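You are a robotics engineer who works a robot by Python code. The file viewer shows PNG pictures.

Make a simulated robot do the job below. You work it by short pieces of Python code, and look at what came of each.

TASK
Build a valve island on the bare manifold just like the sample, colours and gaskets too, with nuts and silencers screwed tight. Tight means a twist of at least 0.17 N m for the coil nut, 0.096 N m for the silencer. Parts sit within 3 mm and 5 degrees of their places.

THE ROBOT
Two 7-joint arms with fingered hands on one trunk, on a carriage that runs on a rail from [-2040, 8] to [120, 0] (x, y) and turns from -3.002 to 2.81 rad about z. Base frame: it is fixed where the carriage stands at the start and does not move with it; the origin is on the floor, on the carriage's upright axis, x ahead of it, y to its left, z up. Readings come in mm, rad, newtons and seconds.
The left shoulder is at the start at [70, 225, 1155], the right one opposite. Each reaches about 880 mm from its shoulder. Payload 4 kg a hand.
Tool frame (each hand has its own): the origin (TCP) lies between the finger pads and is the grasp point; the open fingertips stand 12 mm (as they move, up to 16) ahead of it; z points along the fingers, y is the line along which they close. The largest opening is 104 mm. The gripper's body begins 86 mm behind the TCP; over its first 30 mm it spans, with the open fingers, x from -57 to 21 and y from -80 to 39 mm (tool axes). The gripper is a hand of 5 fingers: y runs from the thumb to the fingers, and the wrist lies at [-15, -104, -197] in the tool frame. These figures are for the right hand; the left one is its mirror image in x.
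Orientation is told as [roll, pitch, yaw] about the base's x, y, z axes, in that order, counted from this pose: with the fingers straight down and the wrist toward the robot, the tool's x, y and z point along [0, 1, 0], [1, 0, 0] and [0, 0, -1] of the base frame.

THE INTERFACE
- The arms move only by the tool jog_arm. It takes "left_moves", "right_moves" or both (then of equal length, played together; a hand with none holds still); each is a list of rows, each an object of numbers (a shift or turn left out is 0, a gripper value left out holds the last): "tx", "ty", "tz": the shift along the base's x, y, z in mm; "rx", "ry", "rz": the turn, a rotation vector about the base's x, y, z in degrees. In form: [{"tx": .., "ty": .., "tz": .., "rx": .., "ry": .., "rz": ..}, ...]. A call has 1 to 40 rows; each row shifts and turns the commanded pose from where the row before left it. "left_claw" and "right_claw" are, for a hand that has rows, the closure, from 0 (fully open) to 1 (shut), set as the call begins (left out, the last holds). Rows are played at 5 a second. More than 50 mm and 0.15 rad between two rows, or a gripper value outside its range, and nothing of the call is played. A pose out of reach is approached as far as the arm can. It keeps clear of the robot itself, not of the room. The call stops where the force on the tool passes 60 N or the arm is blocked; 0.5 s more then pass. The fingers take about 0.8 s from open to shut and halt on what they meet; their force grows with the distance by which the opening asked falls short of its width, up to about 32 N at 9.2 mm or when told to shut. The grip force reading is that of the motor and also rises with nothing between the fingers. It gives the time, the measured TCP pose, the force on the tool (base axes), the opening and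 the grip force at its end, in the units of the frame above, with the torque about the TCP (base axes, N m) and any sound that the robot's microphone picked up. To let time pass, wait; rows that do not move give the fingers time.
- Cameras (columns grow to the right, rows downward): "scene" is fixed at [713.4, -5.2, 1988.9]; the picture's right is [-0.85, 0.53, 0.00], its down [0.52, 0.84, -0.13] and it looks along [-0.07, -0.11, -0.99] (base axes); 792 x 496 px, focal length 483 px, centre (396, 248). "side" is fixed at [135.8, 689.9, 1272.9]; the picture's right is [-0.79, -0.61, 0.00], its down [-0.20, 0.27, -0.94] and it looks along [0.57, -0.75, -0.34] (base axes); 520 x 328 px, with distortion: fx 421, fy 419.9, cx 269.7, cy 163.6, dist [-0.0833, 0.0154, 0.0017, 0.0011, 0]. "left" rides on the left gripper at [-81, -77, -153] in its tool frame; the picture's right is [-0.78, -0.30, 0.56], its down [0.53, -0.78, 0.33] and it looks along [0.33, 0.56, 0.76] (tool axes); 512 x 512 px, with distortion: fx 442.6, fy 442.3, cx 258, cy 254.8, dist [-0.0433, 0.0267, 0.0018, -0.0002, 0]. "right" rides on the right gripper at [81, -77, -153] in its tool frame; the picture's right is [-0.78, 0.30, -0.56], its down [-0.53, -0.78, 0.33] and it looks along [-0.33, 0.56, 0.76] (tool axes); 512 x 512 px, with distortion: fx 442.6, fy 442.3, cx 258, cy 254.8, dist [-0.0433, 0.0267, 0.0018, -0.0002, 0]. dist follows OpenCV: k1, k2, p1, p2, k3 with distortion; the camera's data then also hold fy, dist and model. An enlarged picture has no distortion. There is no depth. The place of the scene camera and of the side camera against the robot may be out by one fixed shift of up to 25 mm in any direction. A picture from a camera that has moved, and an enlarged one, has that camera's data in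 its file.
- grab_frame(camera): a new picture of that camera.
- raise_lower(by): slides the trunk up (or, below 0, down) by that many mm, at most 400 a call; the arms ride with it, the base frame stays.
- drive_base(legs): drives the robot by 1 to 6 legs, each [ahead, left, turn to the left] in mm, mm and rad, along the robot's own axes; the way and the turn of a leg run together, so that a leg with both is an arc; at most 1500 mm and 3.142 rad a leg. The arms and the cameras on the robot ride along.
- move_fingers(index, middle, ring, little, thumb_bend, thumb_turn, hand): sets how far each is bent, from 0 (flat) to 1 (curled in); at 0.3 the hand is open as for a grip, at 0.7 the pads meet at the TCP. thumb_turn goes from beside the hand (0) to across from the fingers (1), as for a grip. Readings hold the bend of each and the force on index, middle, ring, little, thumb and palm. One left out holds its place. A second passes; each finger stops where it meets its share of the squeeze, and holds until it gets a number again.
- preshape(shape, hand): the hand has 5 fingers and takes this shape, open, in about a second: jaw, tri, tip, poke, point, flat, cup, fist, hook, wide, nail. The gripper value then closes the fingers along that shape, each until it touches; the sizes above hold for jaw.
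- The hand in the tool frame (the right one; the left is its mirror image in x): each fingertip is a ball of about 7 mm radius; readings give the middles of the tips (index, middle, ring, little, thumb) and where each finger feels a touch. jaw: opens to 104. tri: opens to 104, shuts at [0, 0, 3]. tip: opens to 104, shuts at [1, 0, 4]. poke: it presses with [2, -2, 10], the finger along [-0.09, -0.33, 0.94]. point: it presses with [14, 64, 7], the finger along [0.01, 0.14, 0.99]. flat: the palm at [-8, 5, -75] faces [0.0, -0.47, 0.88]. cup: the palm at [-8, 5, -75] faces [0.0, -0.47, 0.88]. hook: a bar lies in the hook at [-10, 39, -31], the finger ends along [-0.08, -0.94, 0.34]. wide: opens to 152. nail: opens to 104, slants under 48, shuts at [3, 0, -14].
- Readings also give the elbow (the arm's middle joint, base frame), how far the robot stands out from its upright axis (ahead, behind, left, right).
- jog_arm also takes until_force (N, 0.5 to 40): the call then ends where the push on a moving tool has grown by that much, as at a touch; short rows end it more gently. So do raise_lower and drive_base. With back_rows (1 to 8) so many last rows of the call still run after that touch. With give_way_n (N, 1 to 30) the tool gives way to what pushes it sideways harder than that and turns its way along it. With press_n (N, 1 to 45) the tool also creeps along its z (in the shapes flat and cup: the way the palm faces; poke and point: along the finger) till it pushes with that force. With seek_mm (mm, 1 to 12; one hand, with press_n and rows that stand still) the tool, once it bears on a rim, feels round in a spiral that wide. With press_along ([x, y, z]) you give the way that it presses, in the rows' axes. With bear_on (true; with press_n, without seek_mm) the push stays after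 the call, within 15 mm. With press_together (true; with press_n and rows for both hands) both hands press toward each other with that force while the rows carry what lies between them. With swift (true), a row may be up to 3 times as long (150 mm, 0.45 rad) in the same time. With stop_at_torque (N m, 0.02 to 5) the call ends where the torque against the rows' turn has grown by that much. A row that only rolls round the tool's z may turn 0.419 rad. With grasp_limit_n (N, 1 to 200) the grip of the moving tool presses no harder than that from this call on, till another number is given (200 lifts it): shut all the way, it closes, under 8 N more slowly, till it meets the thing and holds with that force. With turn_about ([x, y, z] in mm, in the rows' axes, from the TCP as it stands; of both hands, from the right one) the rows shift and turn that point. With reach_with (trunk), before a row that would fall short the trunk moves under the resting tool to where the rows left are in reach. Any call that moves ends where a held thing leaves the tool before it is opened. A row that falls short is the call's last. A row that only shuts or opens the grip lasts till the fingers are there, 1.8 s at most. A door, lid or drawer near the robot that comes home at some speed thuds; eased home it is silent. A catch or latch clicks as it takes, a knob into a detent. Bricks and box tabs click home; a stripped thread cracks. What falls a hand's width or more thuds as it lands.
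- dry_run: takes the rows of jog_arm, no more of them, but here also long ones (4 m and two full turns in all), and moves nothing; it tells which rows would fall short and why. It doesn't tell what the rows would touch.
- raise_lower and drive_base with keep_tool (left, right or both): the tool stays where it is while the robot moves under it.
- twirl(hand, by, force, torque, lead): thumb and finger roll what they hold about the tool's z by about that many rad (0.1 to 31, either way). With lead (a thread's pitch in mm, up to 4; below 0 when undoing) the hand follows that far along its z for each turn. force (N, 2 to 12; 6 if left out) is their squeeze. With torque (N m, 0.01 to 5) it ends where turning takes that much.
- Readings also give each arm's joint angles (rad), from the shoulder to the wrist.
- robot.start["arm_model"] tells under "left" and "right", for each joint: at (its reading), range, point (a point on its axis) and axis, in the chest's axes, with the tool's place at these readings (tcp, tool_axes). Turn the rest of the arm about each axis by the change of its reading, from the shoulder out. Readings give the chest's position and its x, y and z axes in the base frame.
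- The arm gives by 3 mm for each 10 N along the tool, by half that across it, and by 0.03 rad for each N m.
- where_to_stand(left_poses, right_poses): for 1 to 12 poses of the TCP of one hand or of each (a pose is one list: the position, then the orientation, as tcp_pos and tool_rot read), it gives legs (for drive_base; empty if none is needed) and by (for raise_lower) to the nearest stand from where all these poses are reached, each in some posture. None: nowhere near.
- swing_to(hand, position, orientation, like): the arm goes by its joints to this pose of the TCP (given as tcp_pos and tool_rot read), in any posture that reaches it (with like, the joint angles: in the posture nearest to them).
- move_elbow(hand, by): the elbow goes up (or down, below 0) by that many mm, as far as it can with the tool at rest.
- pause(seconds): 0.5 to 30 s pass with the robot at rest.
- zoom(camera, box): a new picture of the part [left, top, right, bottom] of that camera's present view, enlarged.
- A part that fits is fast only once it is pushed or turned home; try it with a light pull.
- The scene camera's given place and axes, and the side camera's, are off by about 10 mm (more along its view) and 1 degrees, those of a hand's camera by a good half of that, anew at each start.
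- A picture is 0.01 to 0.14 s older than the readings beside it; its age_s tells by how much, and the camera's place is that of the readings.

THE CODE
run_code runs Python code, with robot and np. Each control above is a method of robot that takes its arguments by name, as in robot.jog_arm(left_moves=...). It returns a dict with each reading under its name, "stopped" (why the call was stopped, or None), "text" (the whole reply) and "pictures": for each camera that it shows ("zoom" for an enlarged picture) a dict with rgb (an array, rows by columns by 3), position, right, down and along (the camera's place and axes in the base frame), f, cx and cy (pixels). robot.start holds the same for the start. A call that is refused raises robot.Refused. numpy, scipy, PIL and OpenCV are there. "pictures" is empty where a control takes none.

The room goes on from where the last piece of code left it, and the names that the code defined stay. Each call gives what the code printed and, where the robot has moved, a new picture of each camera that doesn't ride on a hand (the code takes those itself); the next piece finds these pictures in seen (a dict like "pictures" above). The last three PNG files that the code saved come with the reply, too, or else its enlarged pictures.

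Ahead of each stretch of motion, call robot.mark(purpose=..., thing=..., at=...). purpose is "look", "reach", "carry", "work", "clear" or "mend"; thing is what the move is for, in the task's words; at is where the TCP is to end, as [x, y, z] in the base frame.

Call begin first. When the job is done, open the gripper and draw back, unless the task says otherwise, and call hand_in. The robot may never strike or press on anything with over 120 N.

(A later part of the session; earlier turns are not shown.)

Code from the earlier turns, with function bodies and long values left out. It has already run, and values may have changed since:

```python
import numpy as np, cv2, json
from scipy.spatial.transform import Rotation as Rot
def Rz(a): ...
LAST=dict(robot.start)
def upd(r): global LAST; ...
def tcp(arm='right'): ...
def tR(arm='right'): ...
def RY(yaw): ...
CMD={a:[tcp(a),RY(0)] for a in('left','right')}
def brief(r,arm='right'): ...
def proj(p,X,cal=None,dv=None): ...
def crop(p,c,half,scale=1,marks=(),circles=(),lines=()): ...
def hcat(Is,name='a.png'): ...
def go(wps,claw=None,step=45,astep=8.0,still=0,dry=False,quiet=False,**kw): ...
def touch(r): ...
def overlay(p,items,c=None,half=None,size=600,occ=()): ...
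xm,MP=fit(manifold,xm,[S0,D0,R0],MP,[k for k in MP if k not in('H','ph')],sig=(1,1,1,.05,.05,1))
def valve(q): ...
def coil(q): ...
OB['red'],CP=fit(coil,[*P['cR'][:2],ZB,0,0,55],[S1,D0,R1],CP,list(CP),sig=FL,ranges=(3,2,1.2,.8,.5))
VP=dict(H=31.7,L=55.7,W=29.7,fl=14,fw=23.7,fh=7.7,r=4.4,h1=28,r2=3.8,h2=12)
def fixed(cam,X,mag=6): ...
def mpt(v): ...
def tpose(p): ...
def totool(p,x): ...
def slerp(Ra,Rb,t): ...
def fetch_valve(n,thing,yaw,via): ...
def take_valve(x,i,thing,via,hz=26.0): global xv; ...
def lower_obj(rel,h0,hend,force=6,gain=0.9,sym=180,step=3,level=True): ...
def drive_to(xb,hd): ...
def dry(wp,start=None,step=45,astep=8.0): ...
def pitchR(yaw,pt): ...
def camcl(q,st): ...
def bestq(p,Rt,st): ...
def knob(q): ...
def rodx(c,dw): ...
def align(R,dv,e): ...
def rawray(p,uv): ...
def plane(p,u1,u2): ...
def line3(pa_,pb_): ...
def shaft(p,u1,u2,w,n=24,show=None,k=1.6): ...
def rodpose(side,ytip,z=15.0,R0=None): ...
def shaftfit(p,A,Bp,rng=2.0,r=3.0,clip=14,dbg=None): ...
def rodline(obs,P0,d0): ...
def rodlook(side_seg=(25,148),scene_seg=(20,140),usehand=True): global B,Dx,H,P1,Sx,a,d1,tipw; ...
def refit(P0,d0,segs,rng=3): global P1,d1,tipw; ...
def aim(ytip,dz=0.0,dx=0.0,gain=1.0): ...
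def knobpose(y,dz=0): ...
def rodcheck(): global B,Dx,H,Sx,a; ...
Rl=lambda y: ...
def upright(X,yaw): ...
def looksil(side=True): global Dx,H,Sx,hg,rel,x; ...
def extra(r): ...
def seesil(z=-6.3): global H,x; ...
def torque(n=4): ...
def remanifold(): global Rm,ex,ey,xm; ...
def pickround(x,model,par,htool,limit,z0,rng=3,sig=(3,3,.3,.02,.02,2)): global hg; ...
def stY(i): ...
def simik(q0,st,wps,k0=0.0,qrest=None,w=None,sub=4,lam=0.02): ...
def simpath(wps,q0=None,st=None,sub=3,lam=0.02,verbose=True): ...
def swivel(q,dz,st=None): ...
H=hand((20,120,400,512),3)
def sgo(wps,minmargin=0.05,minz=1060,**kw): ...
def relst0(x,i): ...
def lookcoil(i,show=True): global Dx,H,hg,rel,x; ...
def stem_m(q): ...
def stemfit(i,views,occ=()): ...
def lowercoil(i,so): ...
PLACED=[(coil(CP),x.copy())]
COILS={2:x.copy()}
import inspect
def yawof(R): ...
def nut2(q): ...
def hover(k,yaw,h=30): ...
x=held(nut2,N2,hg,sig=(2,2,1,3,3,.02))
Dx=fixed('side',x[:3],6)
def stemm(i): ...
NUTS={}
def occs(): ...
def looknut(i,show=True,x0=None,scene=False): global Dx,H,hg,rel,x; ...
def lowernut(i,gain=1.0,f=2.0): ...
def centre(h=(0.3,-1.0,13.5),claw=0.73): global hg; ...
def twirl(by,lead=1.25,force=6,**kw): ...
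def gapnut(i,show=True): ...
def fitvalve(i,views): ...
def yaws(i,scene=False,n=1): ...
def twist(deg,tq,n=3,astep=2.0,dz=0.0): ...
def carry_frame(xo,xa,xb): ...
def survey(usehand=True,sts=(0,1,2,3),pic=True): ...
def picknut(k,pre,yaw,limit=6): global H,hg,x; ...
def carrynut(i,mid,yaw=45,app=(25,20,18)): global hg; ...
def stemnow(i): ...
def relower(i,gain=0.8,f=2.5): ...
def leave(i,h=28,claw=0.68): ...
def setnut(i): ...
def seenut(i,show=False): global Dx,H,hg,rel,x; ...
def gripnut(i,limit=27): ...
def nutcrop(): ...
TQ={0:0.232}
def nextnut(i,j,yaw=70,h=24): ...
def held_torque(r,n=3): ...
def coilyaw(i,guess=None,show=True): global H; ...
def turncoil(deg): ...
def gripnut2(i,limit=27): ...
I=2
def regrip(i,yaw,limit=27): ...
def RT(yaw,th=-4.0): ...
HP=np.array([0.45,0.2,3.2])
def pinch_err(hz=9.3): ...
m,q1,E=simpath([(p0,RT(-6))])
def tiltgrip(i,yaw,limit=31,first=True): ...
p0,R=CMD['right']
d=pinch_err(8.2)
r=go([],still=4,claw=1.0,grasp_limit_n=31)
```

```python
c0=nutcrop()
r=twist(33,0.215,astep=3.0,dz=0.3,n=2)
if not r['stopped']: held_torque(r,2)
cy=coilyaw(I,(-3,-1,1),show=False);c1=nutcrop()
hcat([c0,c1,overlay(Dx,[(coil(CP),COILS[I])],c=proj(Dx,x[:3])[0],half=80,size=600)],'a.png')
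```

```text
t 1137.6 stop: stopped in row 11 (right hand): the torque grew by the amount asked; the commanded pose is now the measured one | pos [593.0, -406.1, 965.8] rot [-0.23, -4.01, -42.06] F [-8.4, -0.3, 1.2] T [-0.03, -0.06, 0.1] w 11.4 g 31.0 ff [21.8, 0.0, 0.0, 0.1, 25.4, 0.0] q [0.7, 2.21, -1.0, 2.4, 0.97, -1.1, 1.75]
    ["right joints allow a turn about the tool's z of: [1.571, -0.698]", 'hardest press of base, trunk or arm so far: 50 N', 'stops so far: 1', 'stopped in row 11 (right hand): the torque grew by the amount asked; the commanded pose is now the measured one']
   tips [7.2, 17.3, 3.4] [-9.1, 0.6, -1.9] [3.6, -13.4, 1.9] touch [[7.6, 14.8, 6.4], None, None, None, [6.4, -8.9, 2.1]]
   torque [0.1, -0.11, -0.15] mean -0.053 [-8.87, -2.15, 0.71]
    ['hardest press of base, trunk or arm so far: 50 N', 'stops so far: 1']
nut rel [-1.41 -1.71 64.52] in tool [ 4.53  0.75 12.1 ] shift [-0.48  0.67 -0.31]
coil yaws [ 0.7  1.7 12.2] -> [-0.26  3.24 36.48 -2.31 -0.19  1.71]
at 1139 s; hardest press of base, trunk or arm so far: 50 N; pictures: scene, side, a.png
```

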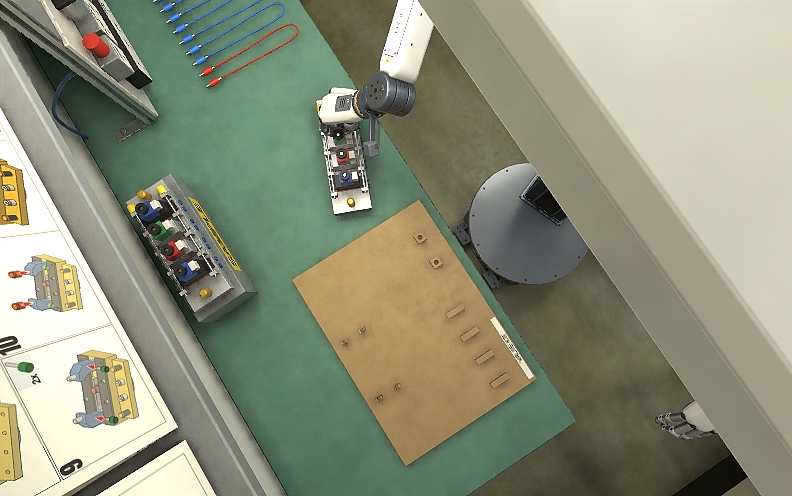

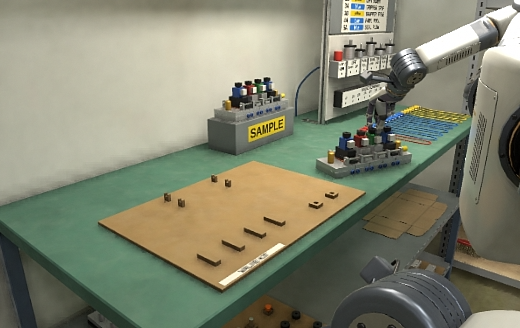

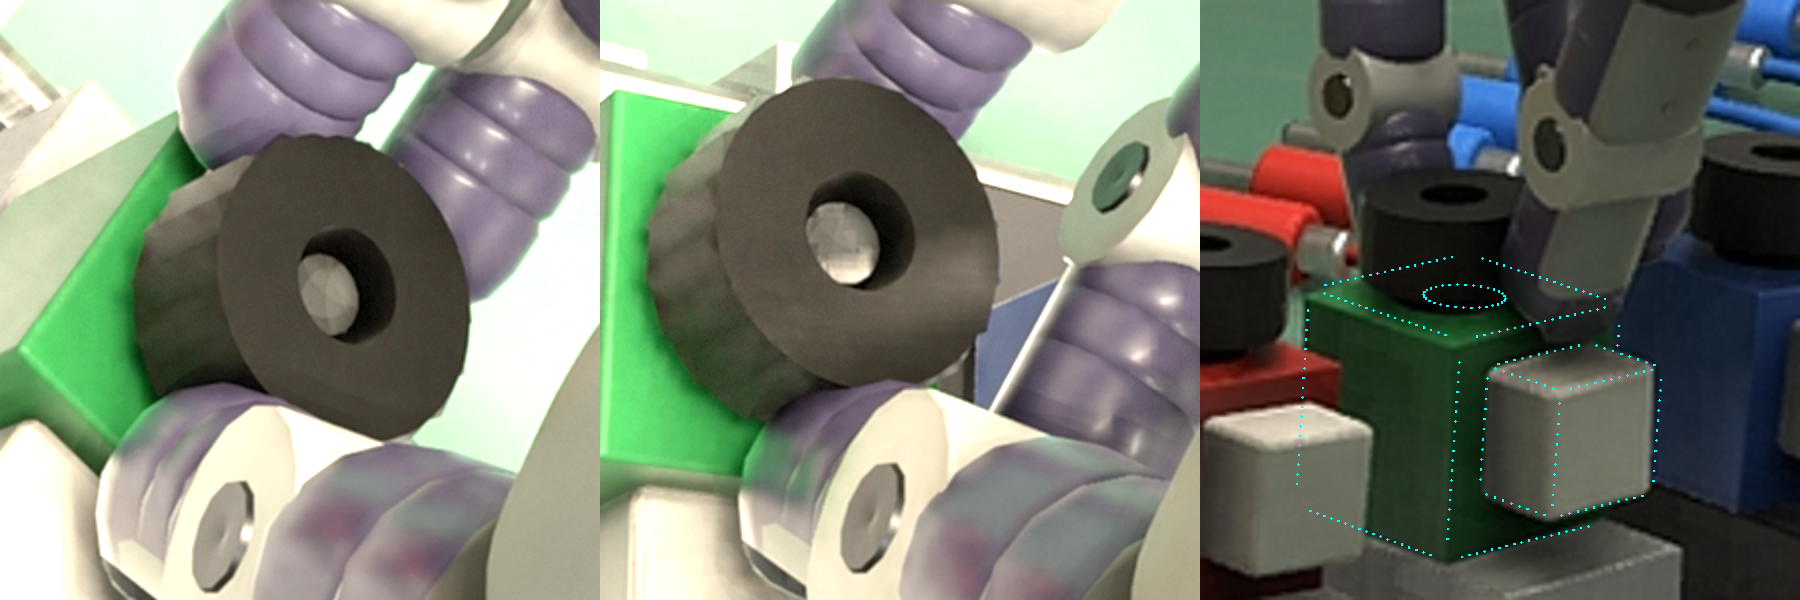

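```python
robot.mark(purpose="mend",thing="coil nut on station 3",at=list(map(float,tcp())))
r=go([],still=3,claw=0.68,grasp_limit_n=200);touch(r)
CMD['right']=[tcp(),tR()]
xm_prev=xm.copy();remanifold()
for k in COILS: COILS[k]=carry_frame(COILS[k],xm_prev,xm)
for k in NUTS: NUTS[k]=carry_frame(NUTS[k],xm_prev,xm)
COILS[2]=np.r_[mpt((0,stY(2),35)),0,0,xm[5]];PLACED[:]=[(coil(CP),v) for v in COILS.values()]
survey(pic=True)
seenut(2)
```

```text
t 1141.8 stop: None | pos [593.1, -406.4, 964.5] rot [-0.4, -4.18, -43.26] F [0.9, -0.2, -0.2] T [0.02, 0.0, -0.03] w 33.8 g 0.0 ff [0.0, 0.0, 0.0, 0.1, 0.0, 0.1] q [0.7, 2.21, -1.0, 2.4, 0.97, -1.12, 1.76]
    ["right joints allow a turn about the tool's z of: [1.571, -0.698]", 'hardest press of base, trunk or arm so far: 50 N', 'stops so far: 1']
   tips [9.2, 23.8, 5.1] [-9.5, 23.6, 3.5] [-0.1, -25.4, 2.6] touch None
manifold [ 608.21 -379.38  888.93   -0.     -0.06  -23.03] moved [ 0.01 -0.05 -0.   -0.   -0.   -0.01]
st1 coil [ 0.43  0.13 34.8   0.45 -0.36 -1.42] valve [ 0.24  0.09  2.73  0.8  -0.05 -1.28] nut [ 0.35  0.01 64.93] top 78.43
st2 coil [-0.77  0.73 35.09 -0.53 -0.62 -1.38] valve [-0.73  0.26  2.82  0.93  1.06 -0.56] nut [-0.73  0.33 65.02] top 78.52
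st3 coil [-0.24 -0.53 35.1  -0.23 -0.44  1.01] valve [ 0.31  0.3   3.07  1.66  0.53 -0.41] nut [ 0.5   0.19 65.08] top 78.58
st4 coil [-0.59  1.1  35.47 -0.58 -0.87 -2.92] valve [-0.4   0.77  2.98 -0.02  0.17 -1.01] nut [-0.34  0.25 65.06] top 78.56
nut rel [ 0.06  0.33 65.31] in tool [ 8.48  0.78 10.56] shift [-1.22  0.15  0.48]
at 1142 s; hardest press of base, trunk or arm so far: 50 N; pictures: scene, side, a.png
```

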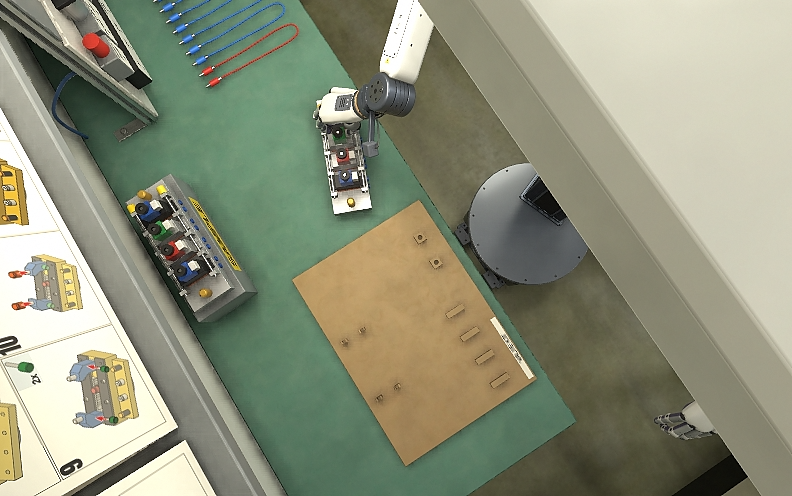

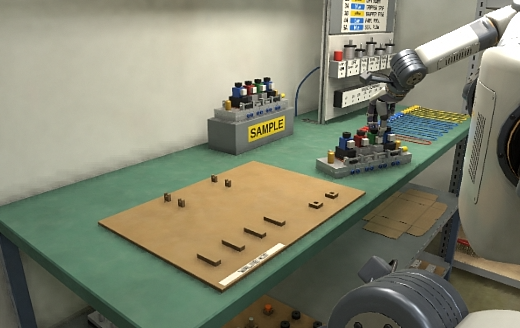

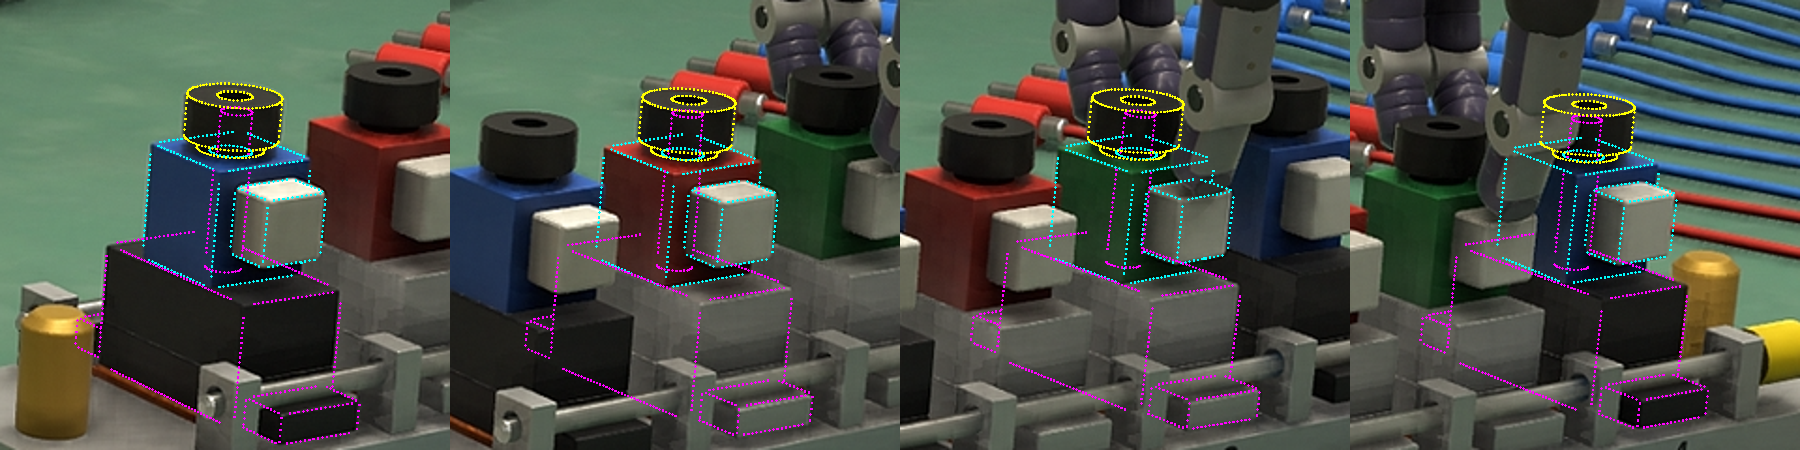

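```python
def tiltgrip(i,yaw,limit=28,hz=8.8,th=-3.0):
    seenut(i);p0,R=CMD['right'];a,B=tpose(H);Rn=RT(yaw,th)
    pt=x[:3]+[0,0,hz+0.6]-Rn@HP+(p0-a)*0.7
    r=sgo([((p0+pt)/2+[0,0,1.2],slerp(R,Rn,0.5)),(pt,Rn)],astep=6,step=5,until_force=4,quiet=True,claw=0.72)
    if r is None or r['stopped']: brief(r);return None
    for k in range(2):
        seenut(i);d=pinch_err(hz);print('err',d)
        if np.abs(d).max()<=0.8+0.4*k: break
        p0,R=CMD['right'];r=go([(p0+d*0.7,R)],quiet=True)
    r=go([],still=4,claw=1.0,grasp_limit_n=limit);touch(r);coilyaw(i,(-3,-1,1));print('err',pinch_err(hz));return r
r=tiltgrip(2,-9)
```

```text
nut rel [-0.18  0.15 65.33] in tool [ 8.31  0.96 10.91] shift [-1.6   0.37  0.8 ]
margin 0.12 (j4 row 1/6) end [ 0.66  2.37 -1.13  2.3   1.14 -0.46  1.08] elbow end [ 222. -469. 1330.] z min 1299 max 1330 cam 109.0 err 0.1
   elbow [226.1, -470.9, 1330.6] dq 0.06
nut rel [ 0.21  0.15 65.08] in tool [-2.68 -4.18 11.86] shift [-0.74 -0.14  0.54]
err [-4.35 -2.56 -0.06]
nut rel [ 0.35  0.24 65.19] in tool [-1.63 -1.82 11.82] shift [0.54 0.15 0.48]
err [-1.87 -1.82  0.08]
t 1146.3 stop: None | pos [599.7, -402.5, 966.1] rot [0.17, -2.58, -7.62] F [-1.1, 1.6, -0.7] T [0.0, 0.02, 0.06] w 13.0 g 28.0 ff [11.4, 12.3, 0.0, 0.0, 25.5, 0.0] q [0.65, 2.37, -1.13, 2.29, 1.19, -0.43, 1.02]
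    ["right joints allow a turn about the tool's z of: [2.094, 0.0]", 'hardest press of base, trunk or arm so far: 50 N', 'stops so far: 1']
   tips [8.2, 14.0, 4.4] [-11.6, 14.1, 4.2] [0.0, -15.8, 3.4] touch [[5.4, 11.0, 3.4], [-9.3, 8.8, 3.5], None, None, [-1.5, -10.7, 3.4]]
nut rel [ 0.83 -0.33 65.32] in tool [-0.67  0.01 11.74] shift [-0.01 -0.75 -0.64]
coil yaws [-0.4 -0.3 -0.3] -> [ 0.43 -0.87 35.36 -0.01 -0.72 -0.35]
err [ 0.04 -1.11  0.26]
at 1146 s; hardest press of base, trunk or arm so far: 50 N; pictures: scene, side, a.png
```

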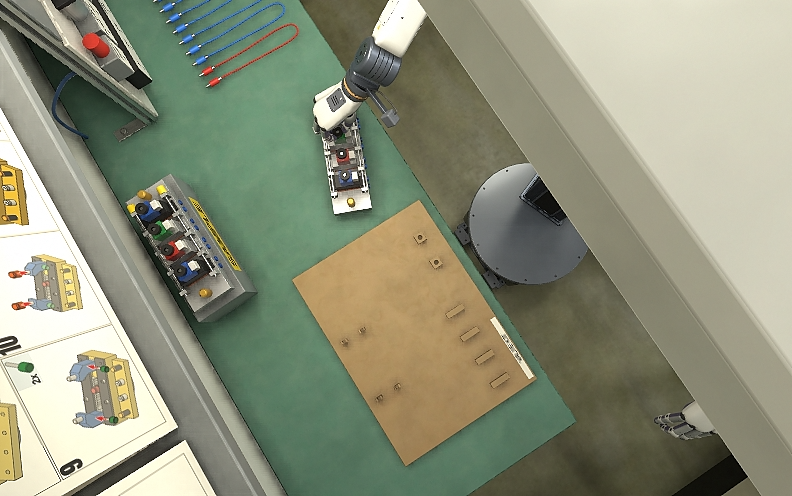

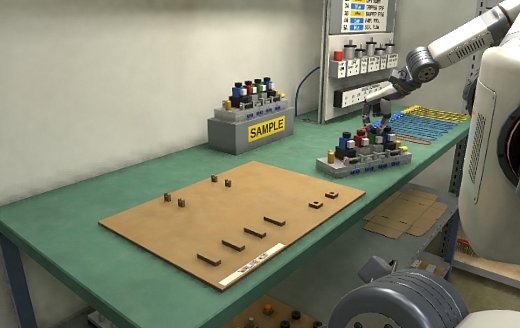

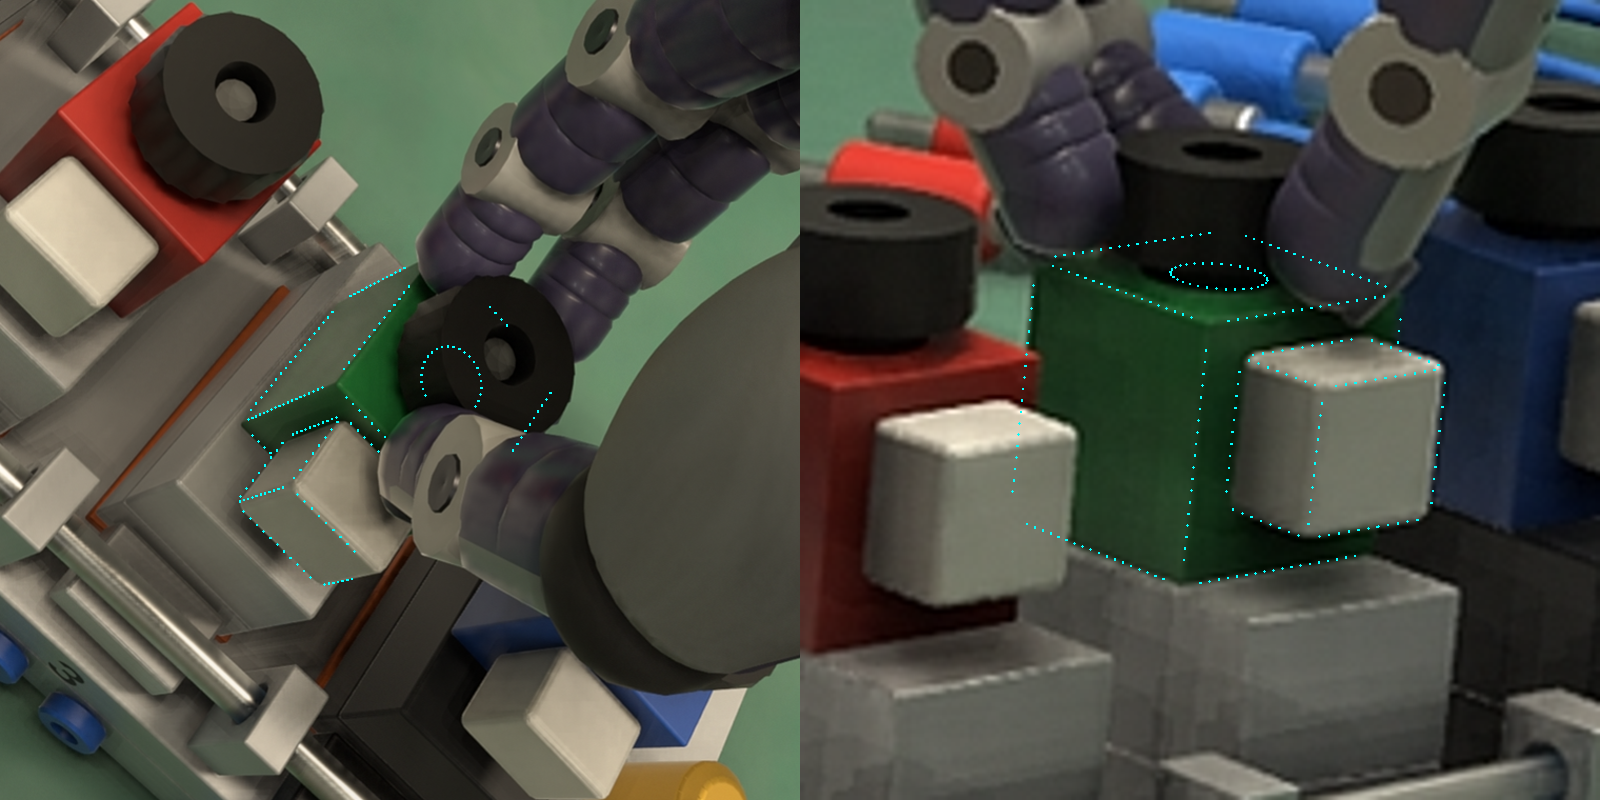

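```python
def final(i,deg,tq):
    robot.mark(purpose="work",thing="coil nut on station %d"%(i+1),at=list(map(float,tcp())))
    p0,R=CMD['right'];wp=[(p0+[0,0,-0.2],Rz(np.radians(-deg))@R)]
    m,q,E=simpath(wp,verbose=False)
    if m<0.05 or E[:,2].min()<1080: print('NOT GOING',m);return None
    r=go(wp,astep=3.0,stop_at_torque=tq,quiet=True)
    robot.mark(purpose="clear",thing="coil nut on station %d"%(i+1),at=list(map(float,tcp())))
    r2=go([],still=2,claw=0.72,grasp_limit_n=200,quiet=True)
    brief(r);touch(r);brief(r2);CMD['right']=[tcp(),tR()];return r
r=final(2,30,0.18)
cy=coilyaw(2,(-3,-1,1))
```

```text
t 1149.4 stop: stopped in row 10 (right hand): the torque grew by the amount asked; the commanded pose is now the measured one | pos [600.5, -402.3, 966.7] rot [0.34, -3.21, -35.87] F [-1.0, 0.6, 0.8] T [-0.05, 0.03, 0.28] w 11.6 g 27.7 ff [15.3, 18.4, 0.0, 0.0, 30.4, 0.0] q [0.71, 2.24, -1.02, 2.38, 1.0, -0.98, 1.64]
   tips [9.1, 11.6, 3.2] [-6.6, 14.9, 5.9] [-4.0, -16.5, 3.9] touch [[5.9, 9.8, 3.1], [-6.6, 12.2, 5.2], None, None, [-3.6, -12.7, 2.9]]
t 1151.0 stop: None | pos [600.5, -402.5, 966.8] rot [0.4, -3.04, -36.5] F [-0.8, 0.2, 0.4] T [-0.01, 0.03, 0.03] w 30.5 g 0.0 ff [0.0, 0.1, 0.1, 0.0, 0.1, 0.0] q [0.71, 2.24, -1.01, 2.38, 1.0, -0.99, 1.64]
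nut rel [ 0.02  0.37 65.24] in tool [-0.08 -1.04 12.51] shift [-1.28  0.87 -0.09]
coil yaws [-0.6 -0.5 -0.5] -> [-0.52 -0.35 35.22 -0.01 -0.2  -0.51]
at 1151 s; hardest press of base, trunk or arm so far: 50 N; pictures: scene, side, a.png
```

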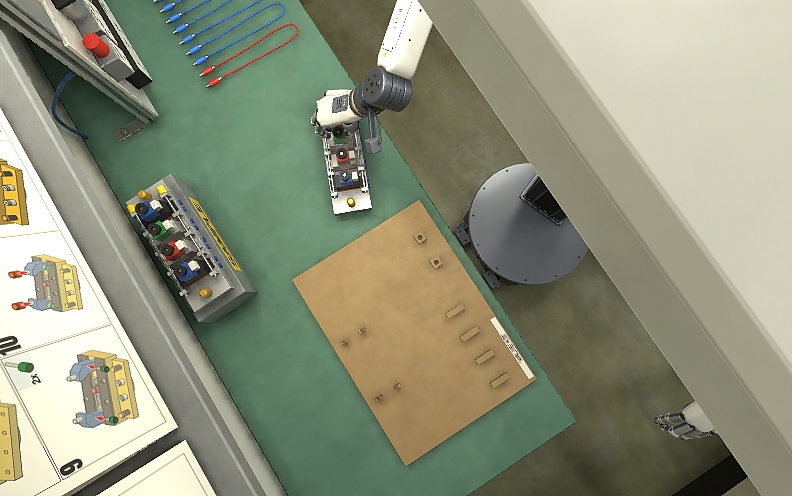

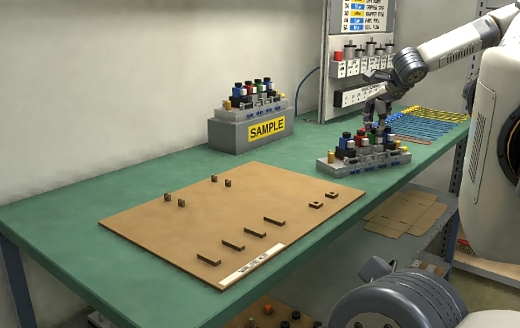

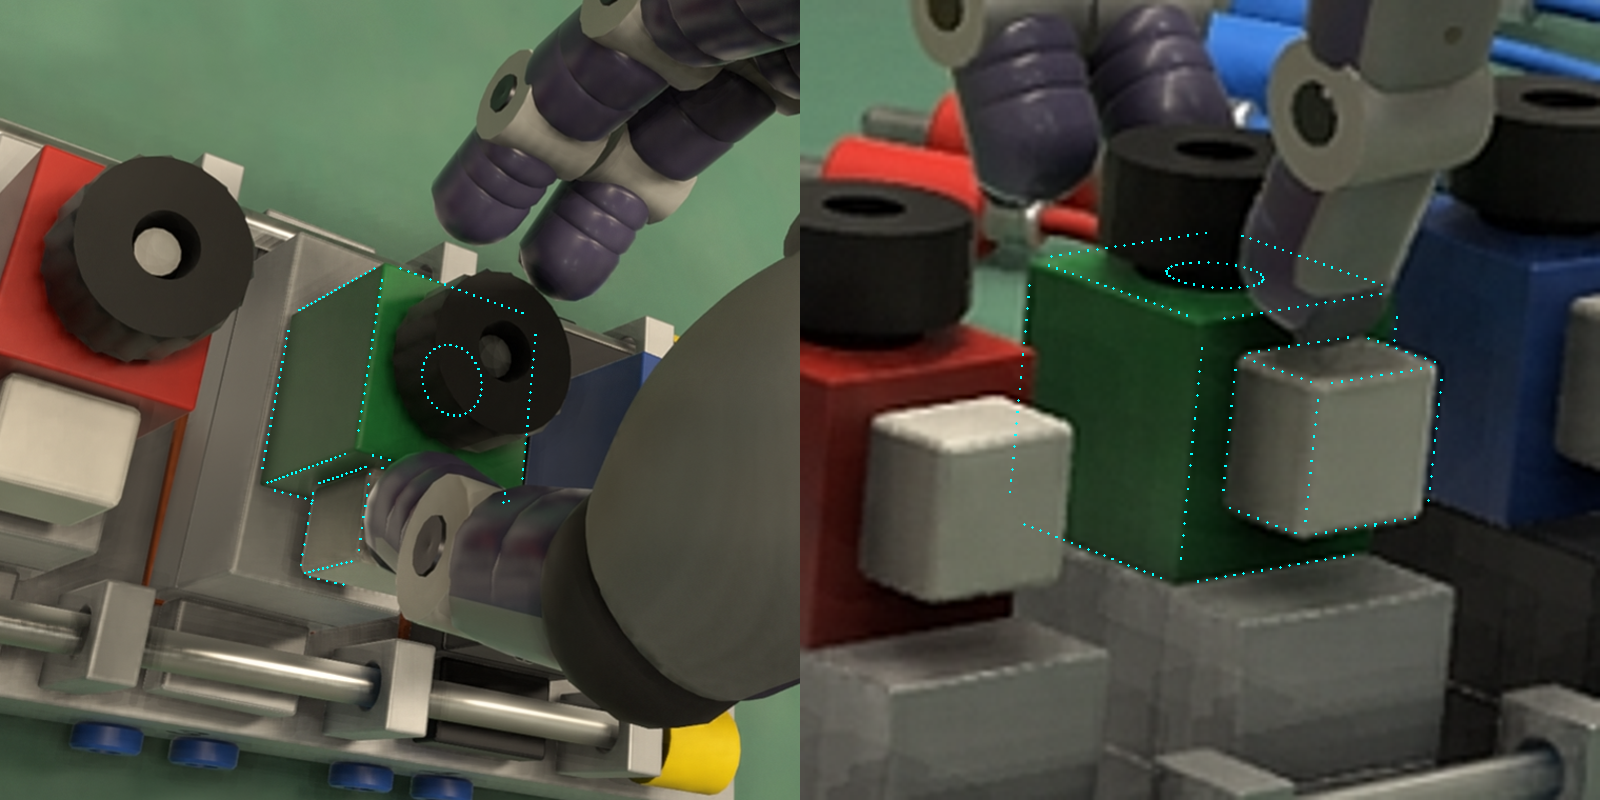

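```python
TQ[2]=0.28
p0,R=CMD['right'];j=3
for yaw in (0,-8):
    Rn=RT(yaw,-3);pt=NUTS[j][:3]+[0,0,8.8]-Rn@HP
    wp=[(p0+[0,0,10],R),(p0+[0,0,22],R),((p0+pt)/2+[0,0,25],slerp(R,Rn,.5)),(pt+[0,0,21],Rn)]
    m,q1,E=simpath(wp+[(pt,Rn)]);simpath([(pt,RT(yaw-45,-3))],q1)
q0=swivel(np.array(LAST['right_joint angles']),-90);print(q0)
m,q1,E=simpath(wp+[(pt,Rn)],q0);simpath([(pt,RT(yaw-45,-3))],q1)
```

```text
margin 0.11 (j2 row 7/9) end [ 0.84  2.41 -1.32  2.18  1.7  -0.37  0.25] elbow end [ 180. -474. 1308.] z min 1302 max 1330 cam 109.0 err 0.2
margin 0.13 (j2 row 1/6) end [ 0.84  2.28 -1.15  2.34  1.01 -1.04  1.63] elbow end [ 217. -492. 1288.] z min 1287 max 1328 cam 110.0 err 0.4
margin 0.10 (j2 row 6/7) end [ 0.75  2.43 -1.28  2.23  1.39 -0.36  0.7 ] elbow end [ 190. -465. 1326.] z min 1302 max 1333 cam 109.0 err 0.3
margin 0.16 (j2 row 1/6) end [ 0.82  2.23 -1.11  2.34  1.02 -1.18  1.76] elbow end [ 232. -497. 1281.] z min 1281 max 1313 cam 110.0 err 0.1
[ 1.15  2.11 -1.25  2.38  0.98 -1.24  1.46]
margin 0.14 (j4 row 1/7) end [ 1.24  2.35 -1.41  2.23  1.35 -0.74  0.56] elbow end [ 152. -500. 1219.] z min 1213 max 1223 cam 109.0 err 0.0
margin 0.17 (j4 row 5/6) end [ 1.22  2.14 -1.31  2.34  0.97 -1.4   1.61] elbow end [ 220. -519. 1206.] z min 1205 max 1218 cam 110.0 err 0.0
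at 1151 s; hardest press of base, trunk or arm so far: 50 N; pictures: none, as the robot has not moved
```

```python
p0,R=CMD['right'];j=3;Rn=RT(-2,-3);pt=NUTS[j][:3]+[0,0,8.8]-Rn@HP
r=go([(p0+[0,0,10],R),(p0+[0,0,25],R)],step=13,quiet=True)
robot.mark(purpose="reach",thing="coil nut on station 4",at=list(map(float,pt)))
r=upd(robot.move_elbow(hand='right',by=-90));brief(r);print(r['right_elbow']);CMD['right']=[tcp(),tR()]
p1,R1=CMD['right']
r=sgo([((p1+pt)/2+[0,0,14],slerp(R1,Rn,.5)),(pt+[0,0,20],Rn)],step=14,astep=8,quiet=True);brief(r)
seenut(3,show=True);print(pinch_err(8.8))
```

```text
t 1153.5 stop: None | pos [598.4, -402.9, 992.4] rot [0.52, -3.09, -36.33] F [0.2, -0.2, -0.6] T [-0.03, 0.02, 0.0] w 30.5 g 0.1 ff [0.1, 0.0, 0.1, 0.0, 0.0, 0.0] q [1.1, 2.14, -1.13, 2.37, 1.08, -1.24, 1.42]
[227.0, -513.3, 1229.5]
margin 0.16 (j4 row 1/6) end [ 1.2   2.37 -1.35  2.19  1.56 -0.71  0.32] elbow end [ 149. -496. 1231.] z min 1231 max 1237 cam 109.0 err 0.0
   elbow [147.1, -494.5, 1232.5] dq 0.01
t 1155.2 stop: None | pos [577.6, -450.3, 986.8] rot [-0.23, -3.44, -1.89] F [0.2, -0.3, 0.4] T [0.0, -0.02, 0.03] w 30.5 g 0.1 ff [0.0, 0.1, 0.0, 0.1, 0.0, 0.0] q [1.2, 2.38, -1.35, 2.19, 1.55, -0.7, 0.32]
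nut rel [-0.32  0.4  65.07] in tool [ 0.88 -0.73 31.52] shift [ 0.65  0.78 -1.42]
[  0.66   0.33 -19.53]
at 1155 s; hardest press of base, trunk or arm so far: 50 N; pictures: scene, side, a.png
```

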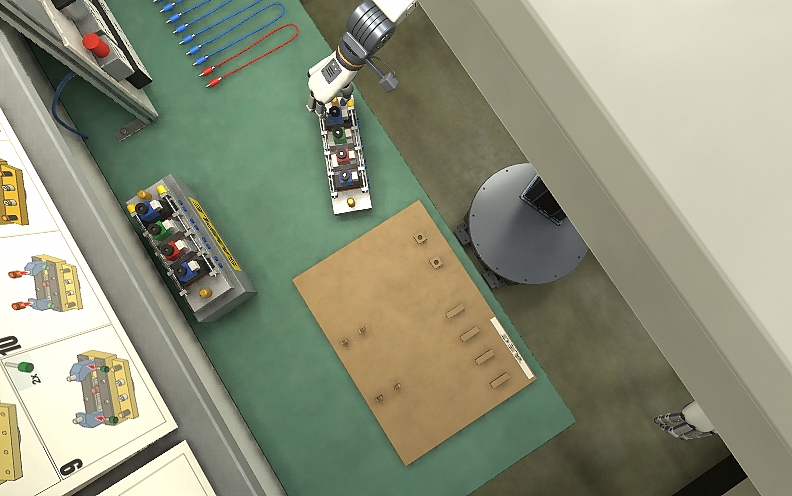

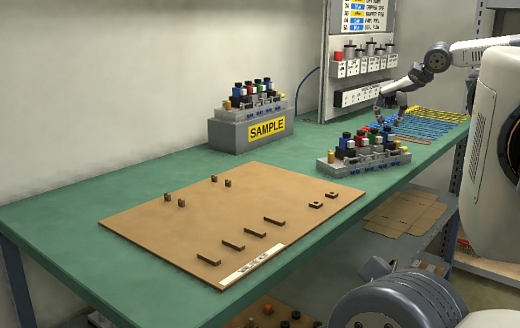

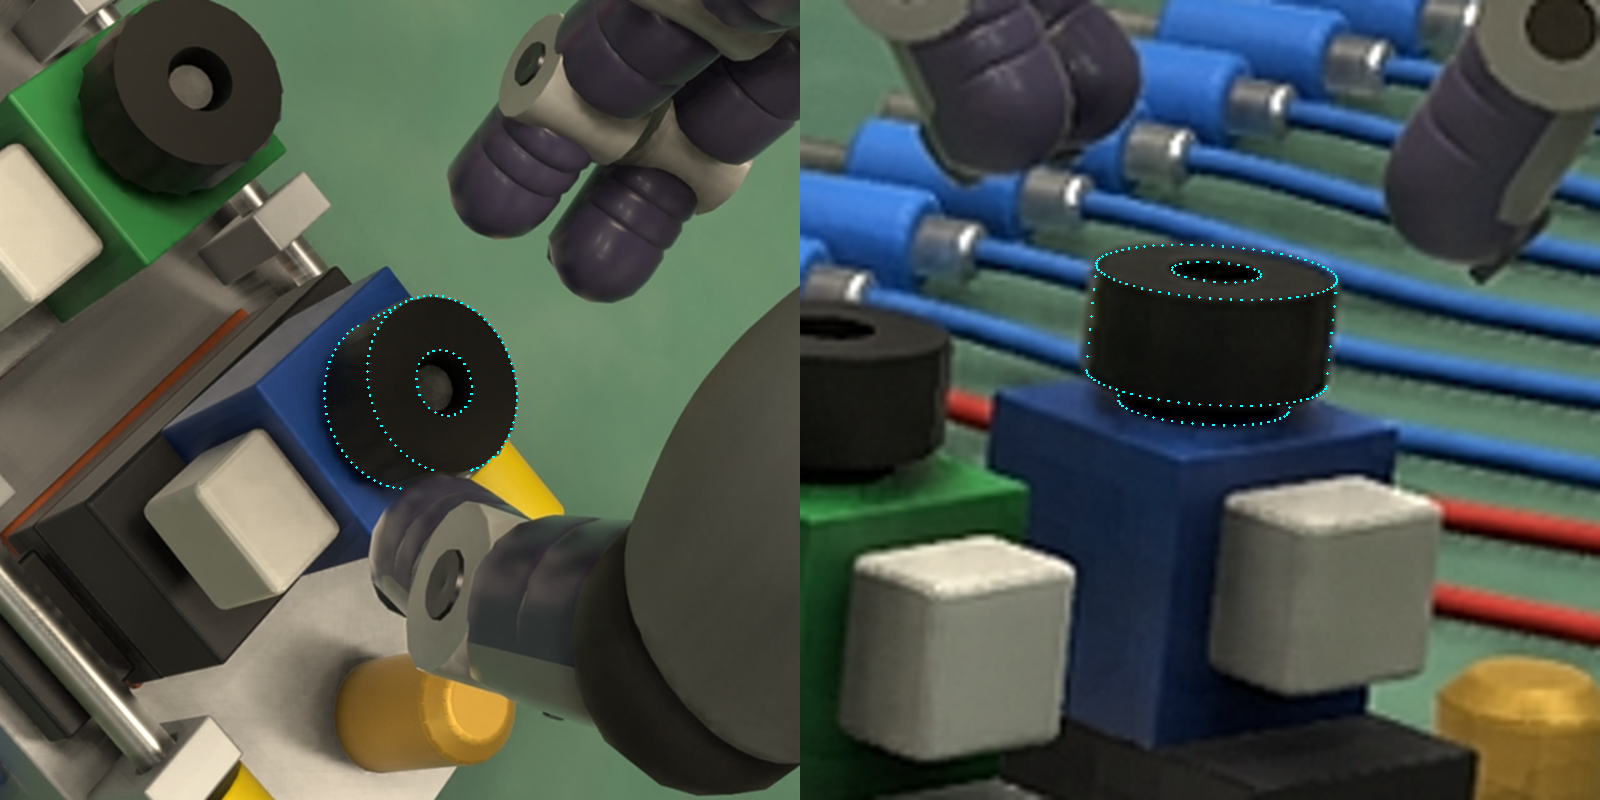

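```python
I=3;hz=9.3
p0,R=CMD['right'];d=pinch_err(hz+0.5)
r=go([(p0+d*[.7,.7,.5],R,8),(p0+d*[.7,.7,1],R,4)],until_force=4,quiet=True)
if not r['stopped']:
    for k in range(2):
        seenut(I);d=pinch_err(hz);print('err',d)
        if np.abs(d).max()<=0.8+0.4*k: break
        p0,R=CMD['right'];r=go([(p0+d*0.7,R)],quiet=True)
    r=go([],still=4,claw=1.0,grasp_limit_n=28);touch(r)
else: brief(r)
coilyaw(I,(-4,-2,0));print('err',pinch_err(hz))
```

```text
nut rel [-0.43  0.39 65.09] in tool [-0.5  -1.13 14.05] shift [0.1  1.61 0.44]
err [-0.81 -0.93 -1.6 ]
nut rel [-0.46  0.39 65.09] in tool [-0.08 -0.71 12.91] shift [ 0.55 -0.01  0.47]
err [-0.43 -0.52 -0.45]
t 1158.8 stop: None | pos [579.4, -449.4, 966.3] rot [-0.06, -2.92, -2.06] F [-0.3, -0.1, -0.5] T [-0.01, 0.01, -0.01] w 15.6 g 19.9 ff [7.8, 10.6, 0.0, 0.0, 17.2, 0.1] q [1.19, 2.36, -1.4, 2.19, 1.5, -0.66, 0.36]
    ["right joints allow a turn about the tool's z of: [2.443, -3.316]", 'hardest press of base, trunk or arm so far: 50 N', 'stops so far: 1']
   tips [8.8, 14.4, 4.2] [-8.2, 15.6, 3.9] [0.5, -15.6, 2.9] touch [[6.1, 11.6, 2.6], [-6.7, 11.6, 4.0], None, None, [-0.2, -11.2, 2.3]]
nut rel [ 0.11  0.44 65.06] in tool [ 0.26  0.14 12.65] shift [ 0.38 -0.3   0.21]
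coil yaws [-2.6 -2.6 -2.6] -> [ 0.47  0.9  35.07 -0.22 -1.04 -2.62]
err [ 0.42 -0.2  -0.14]
at 1159 s; hardest press of base, trunk or arm so far: 50 N; pictures: scene, side, a.png
```

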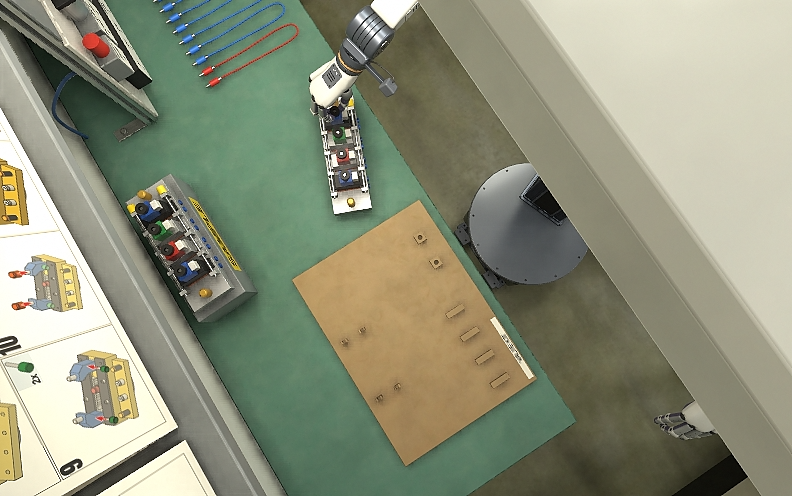

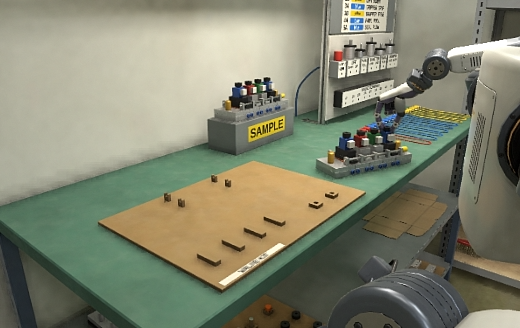

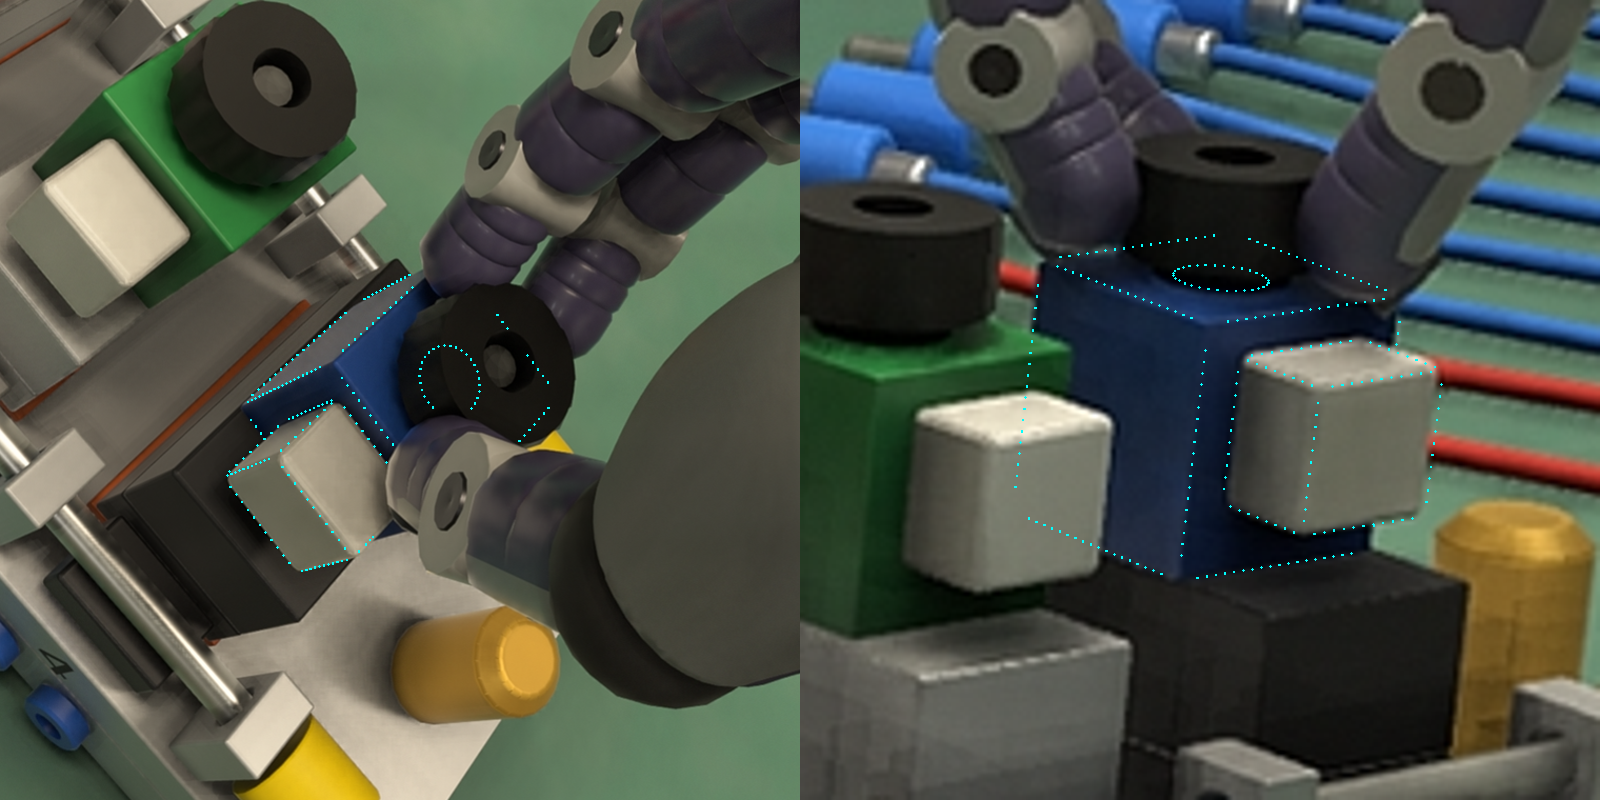

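```python
r=final(3,48,0.215)
cy=coilyaw(3,(-4,-2,0))
```

```text
t 1162.7 stop: stopped in row 10 (right hand): the torque grew by the amount asked; the commanded pose is now the measured one | pos [579.4, -449.4, 966.1] rot [0.11, -3.32, -28.93] F [0.0, -0.3, 0.6] T [-0.01, 0.04, 0.23] w 13.7 g 27.9 ff [19.1, 14.1, 0.0, 0.0, 27.2, 0.0] q [1.17, 2.3, -1.35, 2.32, 1.05, -0.96, 1.18]
   tips [8.3, 14.5, 4.0] [-8.2, 15.6, 3.9] [-2.4, -14.3, 2.6] touch [[5.7, 10.6, 3.3], [-6.1, 10.8, 4.4], None, None, [-1.1, -10.8, 3.4]]
t 1164.3 stop: None | pos [579.6, -449.3, 966.2] rot [0.11, -3.27, -29.28] F [-0.6, -0.6, 0.3] T [0.04, 0.02, 0.01] w 31.0 g 0.1 ff [0.0, 0.0, 0.0, 0.0, 0.1, 0.0] q [1.17, 2.3, -1.35, 2.32, 1.05, -0.96, 1.18]
nut rel [ 0.21  0.29 65.11] in tool [ 0.43  0.06 12.31] shift [-1.06 -0.97 -0.27]
coil yaws [-4.1 -4.1 -4.1] -> [ 0.54  0.72 34.9  -0.1  -0.12 -4.12]
at 1164 s; hardest press of base, trunk or arm so far: 50 N; pictures: scene, side, a.png
```

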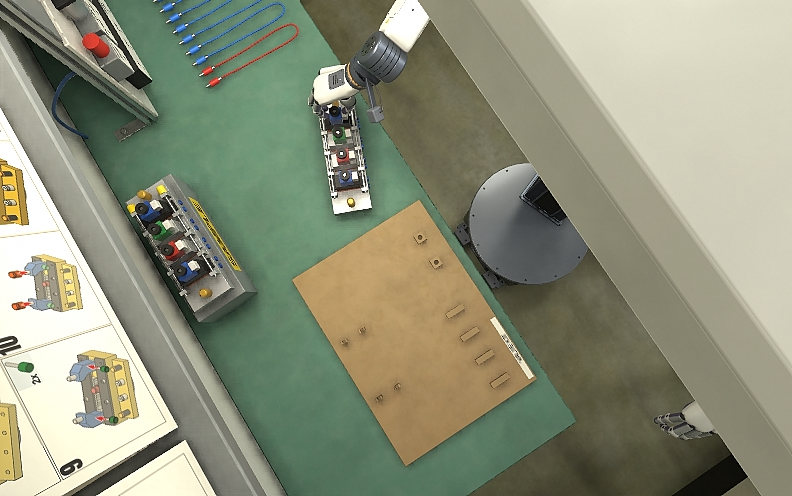

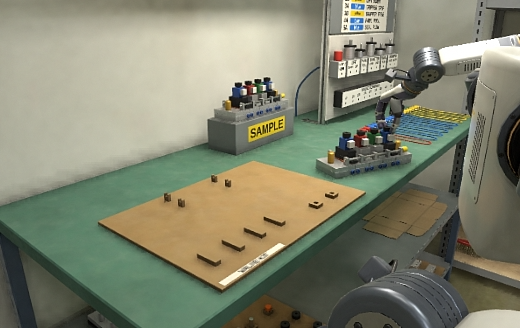

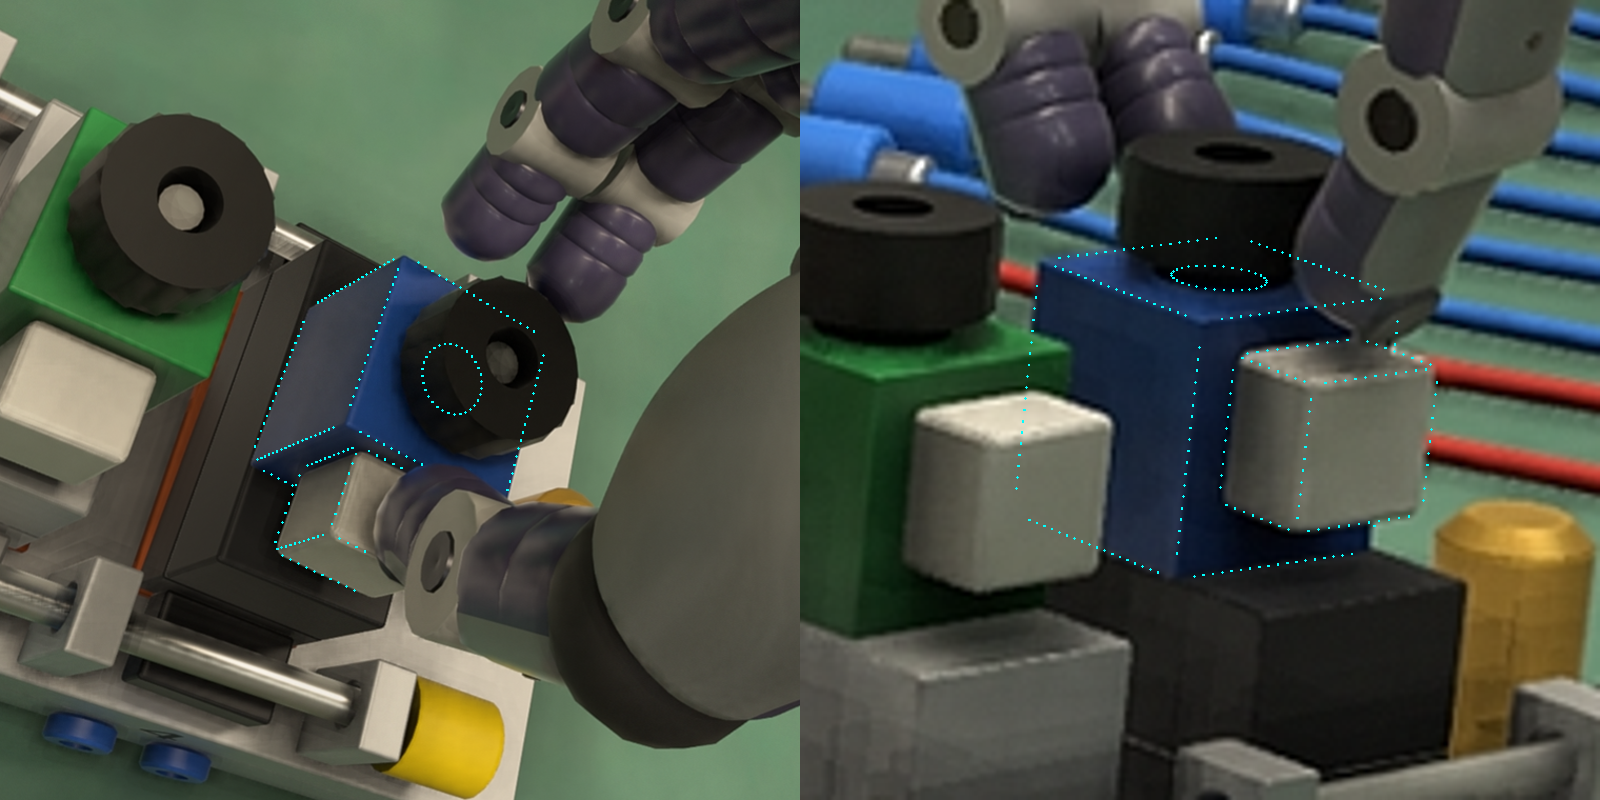

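```python
TQ[3]=0.23
Hh,Dv,xc,xv_=yaws(3,scene=True,n=1)
survey(pic=False)
Sv=fixed('scene',mpt((0,-25,50)),6)
hcat([overlay(Hh,[(coil(CP),xc),(valve(VP),xv_)],c=proj(Hh,xc[:3]+[0,0,0])[0],half=400,size=900),crop(Sv,proj(Sv,mpt((0,-25,50)))[0],200,900/400)],'a.png')
```

```text
coil [ 0.49  0.8  35.   -0.03 -0.11 -4.04] valve [ 0.57 -0.35  1.86 -0.55 -0.34 -1.38]
coil [ 0.83  0.72 34.88 -0.33 -0.28 -3.57] valve [ 0.79  0.29  2.8  -0.16 -0.07 -1.9 ]
coil [ 0.58  0.72 34.83  0.04 -0.08 -3.69] valve [ 0.34 -0.09  2.7  -0.66 -0.05 -1.59]
  dv [-1.04 -0.95 -0.29] [-0.18  0.08 -0.06]
st1 coil [ 0.47  0.24 34.85  0.12 -0.47 -0.78] valve [ 0.26  0.06  2.8   0.42 -0.28 -1.18] nut [ 0.35  0.03 64.95] top 78.45
st2 coil [-0.37  0.57 34.79 -0.06 -0.16 -1.17] valve [-0.2   0.32  3.79 -0.43 -0.55 -0.36] nut [-0.66  0.13 65.03] top 78.53
st3 coil [-0.22 -0.49 34.97 -0.5   0.01 -0.79] valve [ 0.25  0.26  3.37  0.9   0.3  -1.53] nut [ 0.12  0.19 65.08] top 78.58
st4 coil [ 0.57  0.72 34.79  0.06  0.   -3.69] valve [ 0.38 -0.11  2.65 -0.69  0.17 -1.7 ] nut [ 0.35  0.18 65.  ] top 78.50
at 1164 s; hardest press of base, trunk or arm so far: 50 N; pictures: a.png
```

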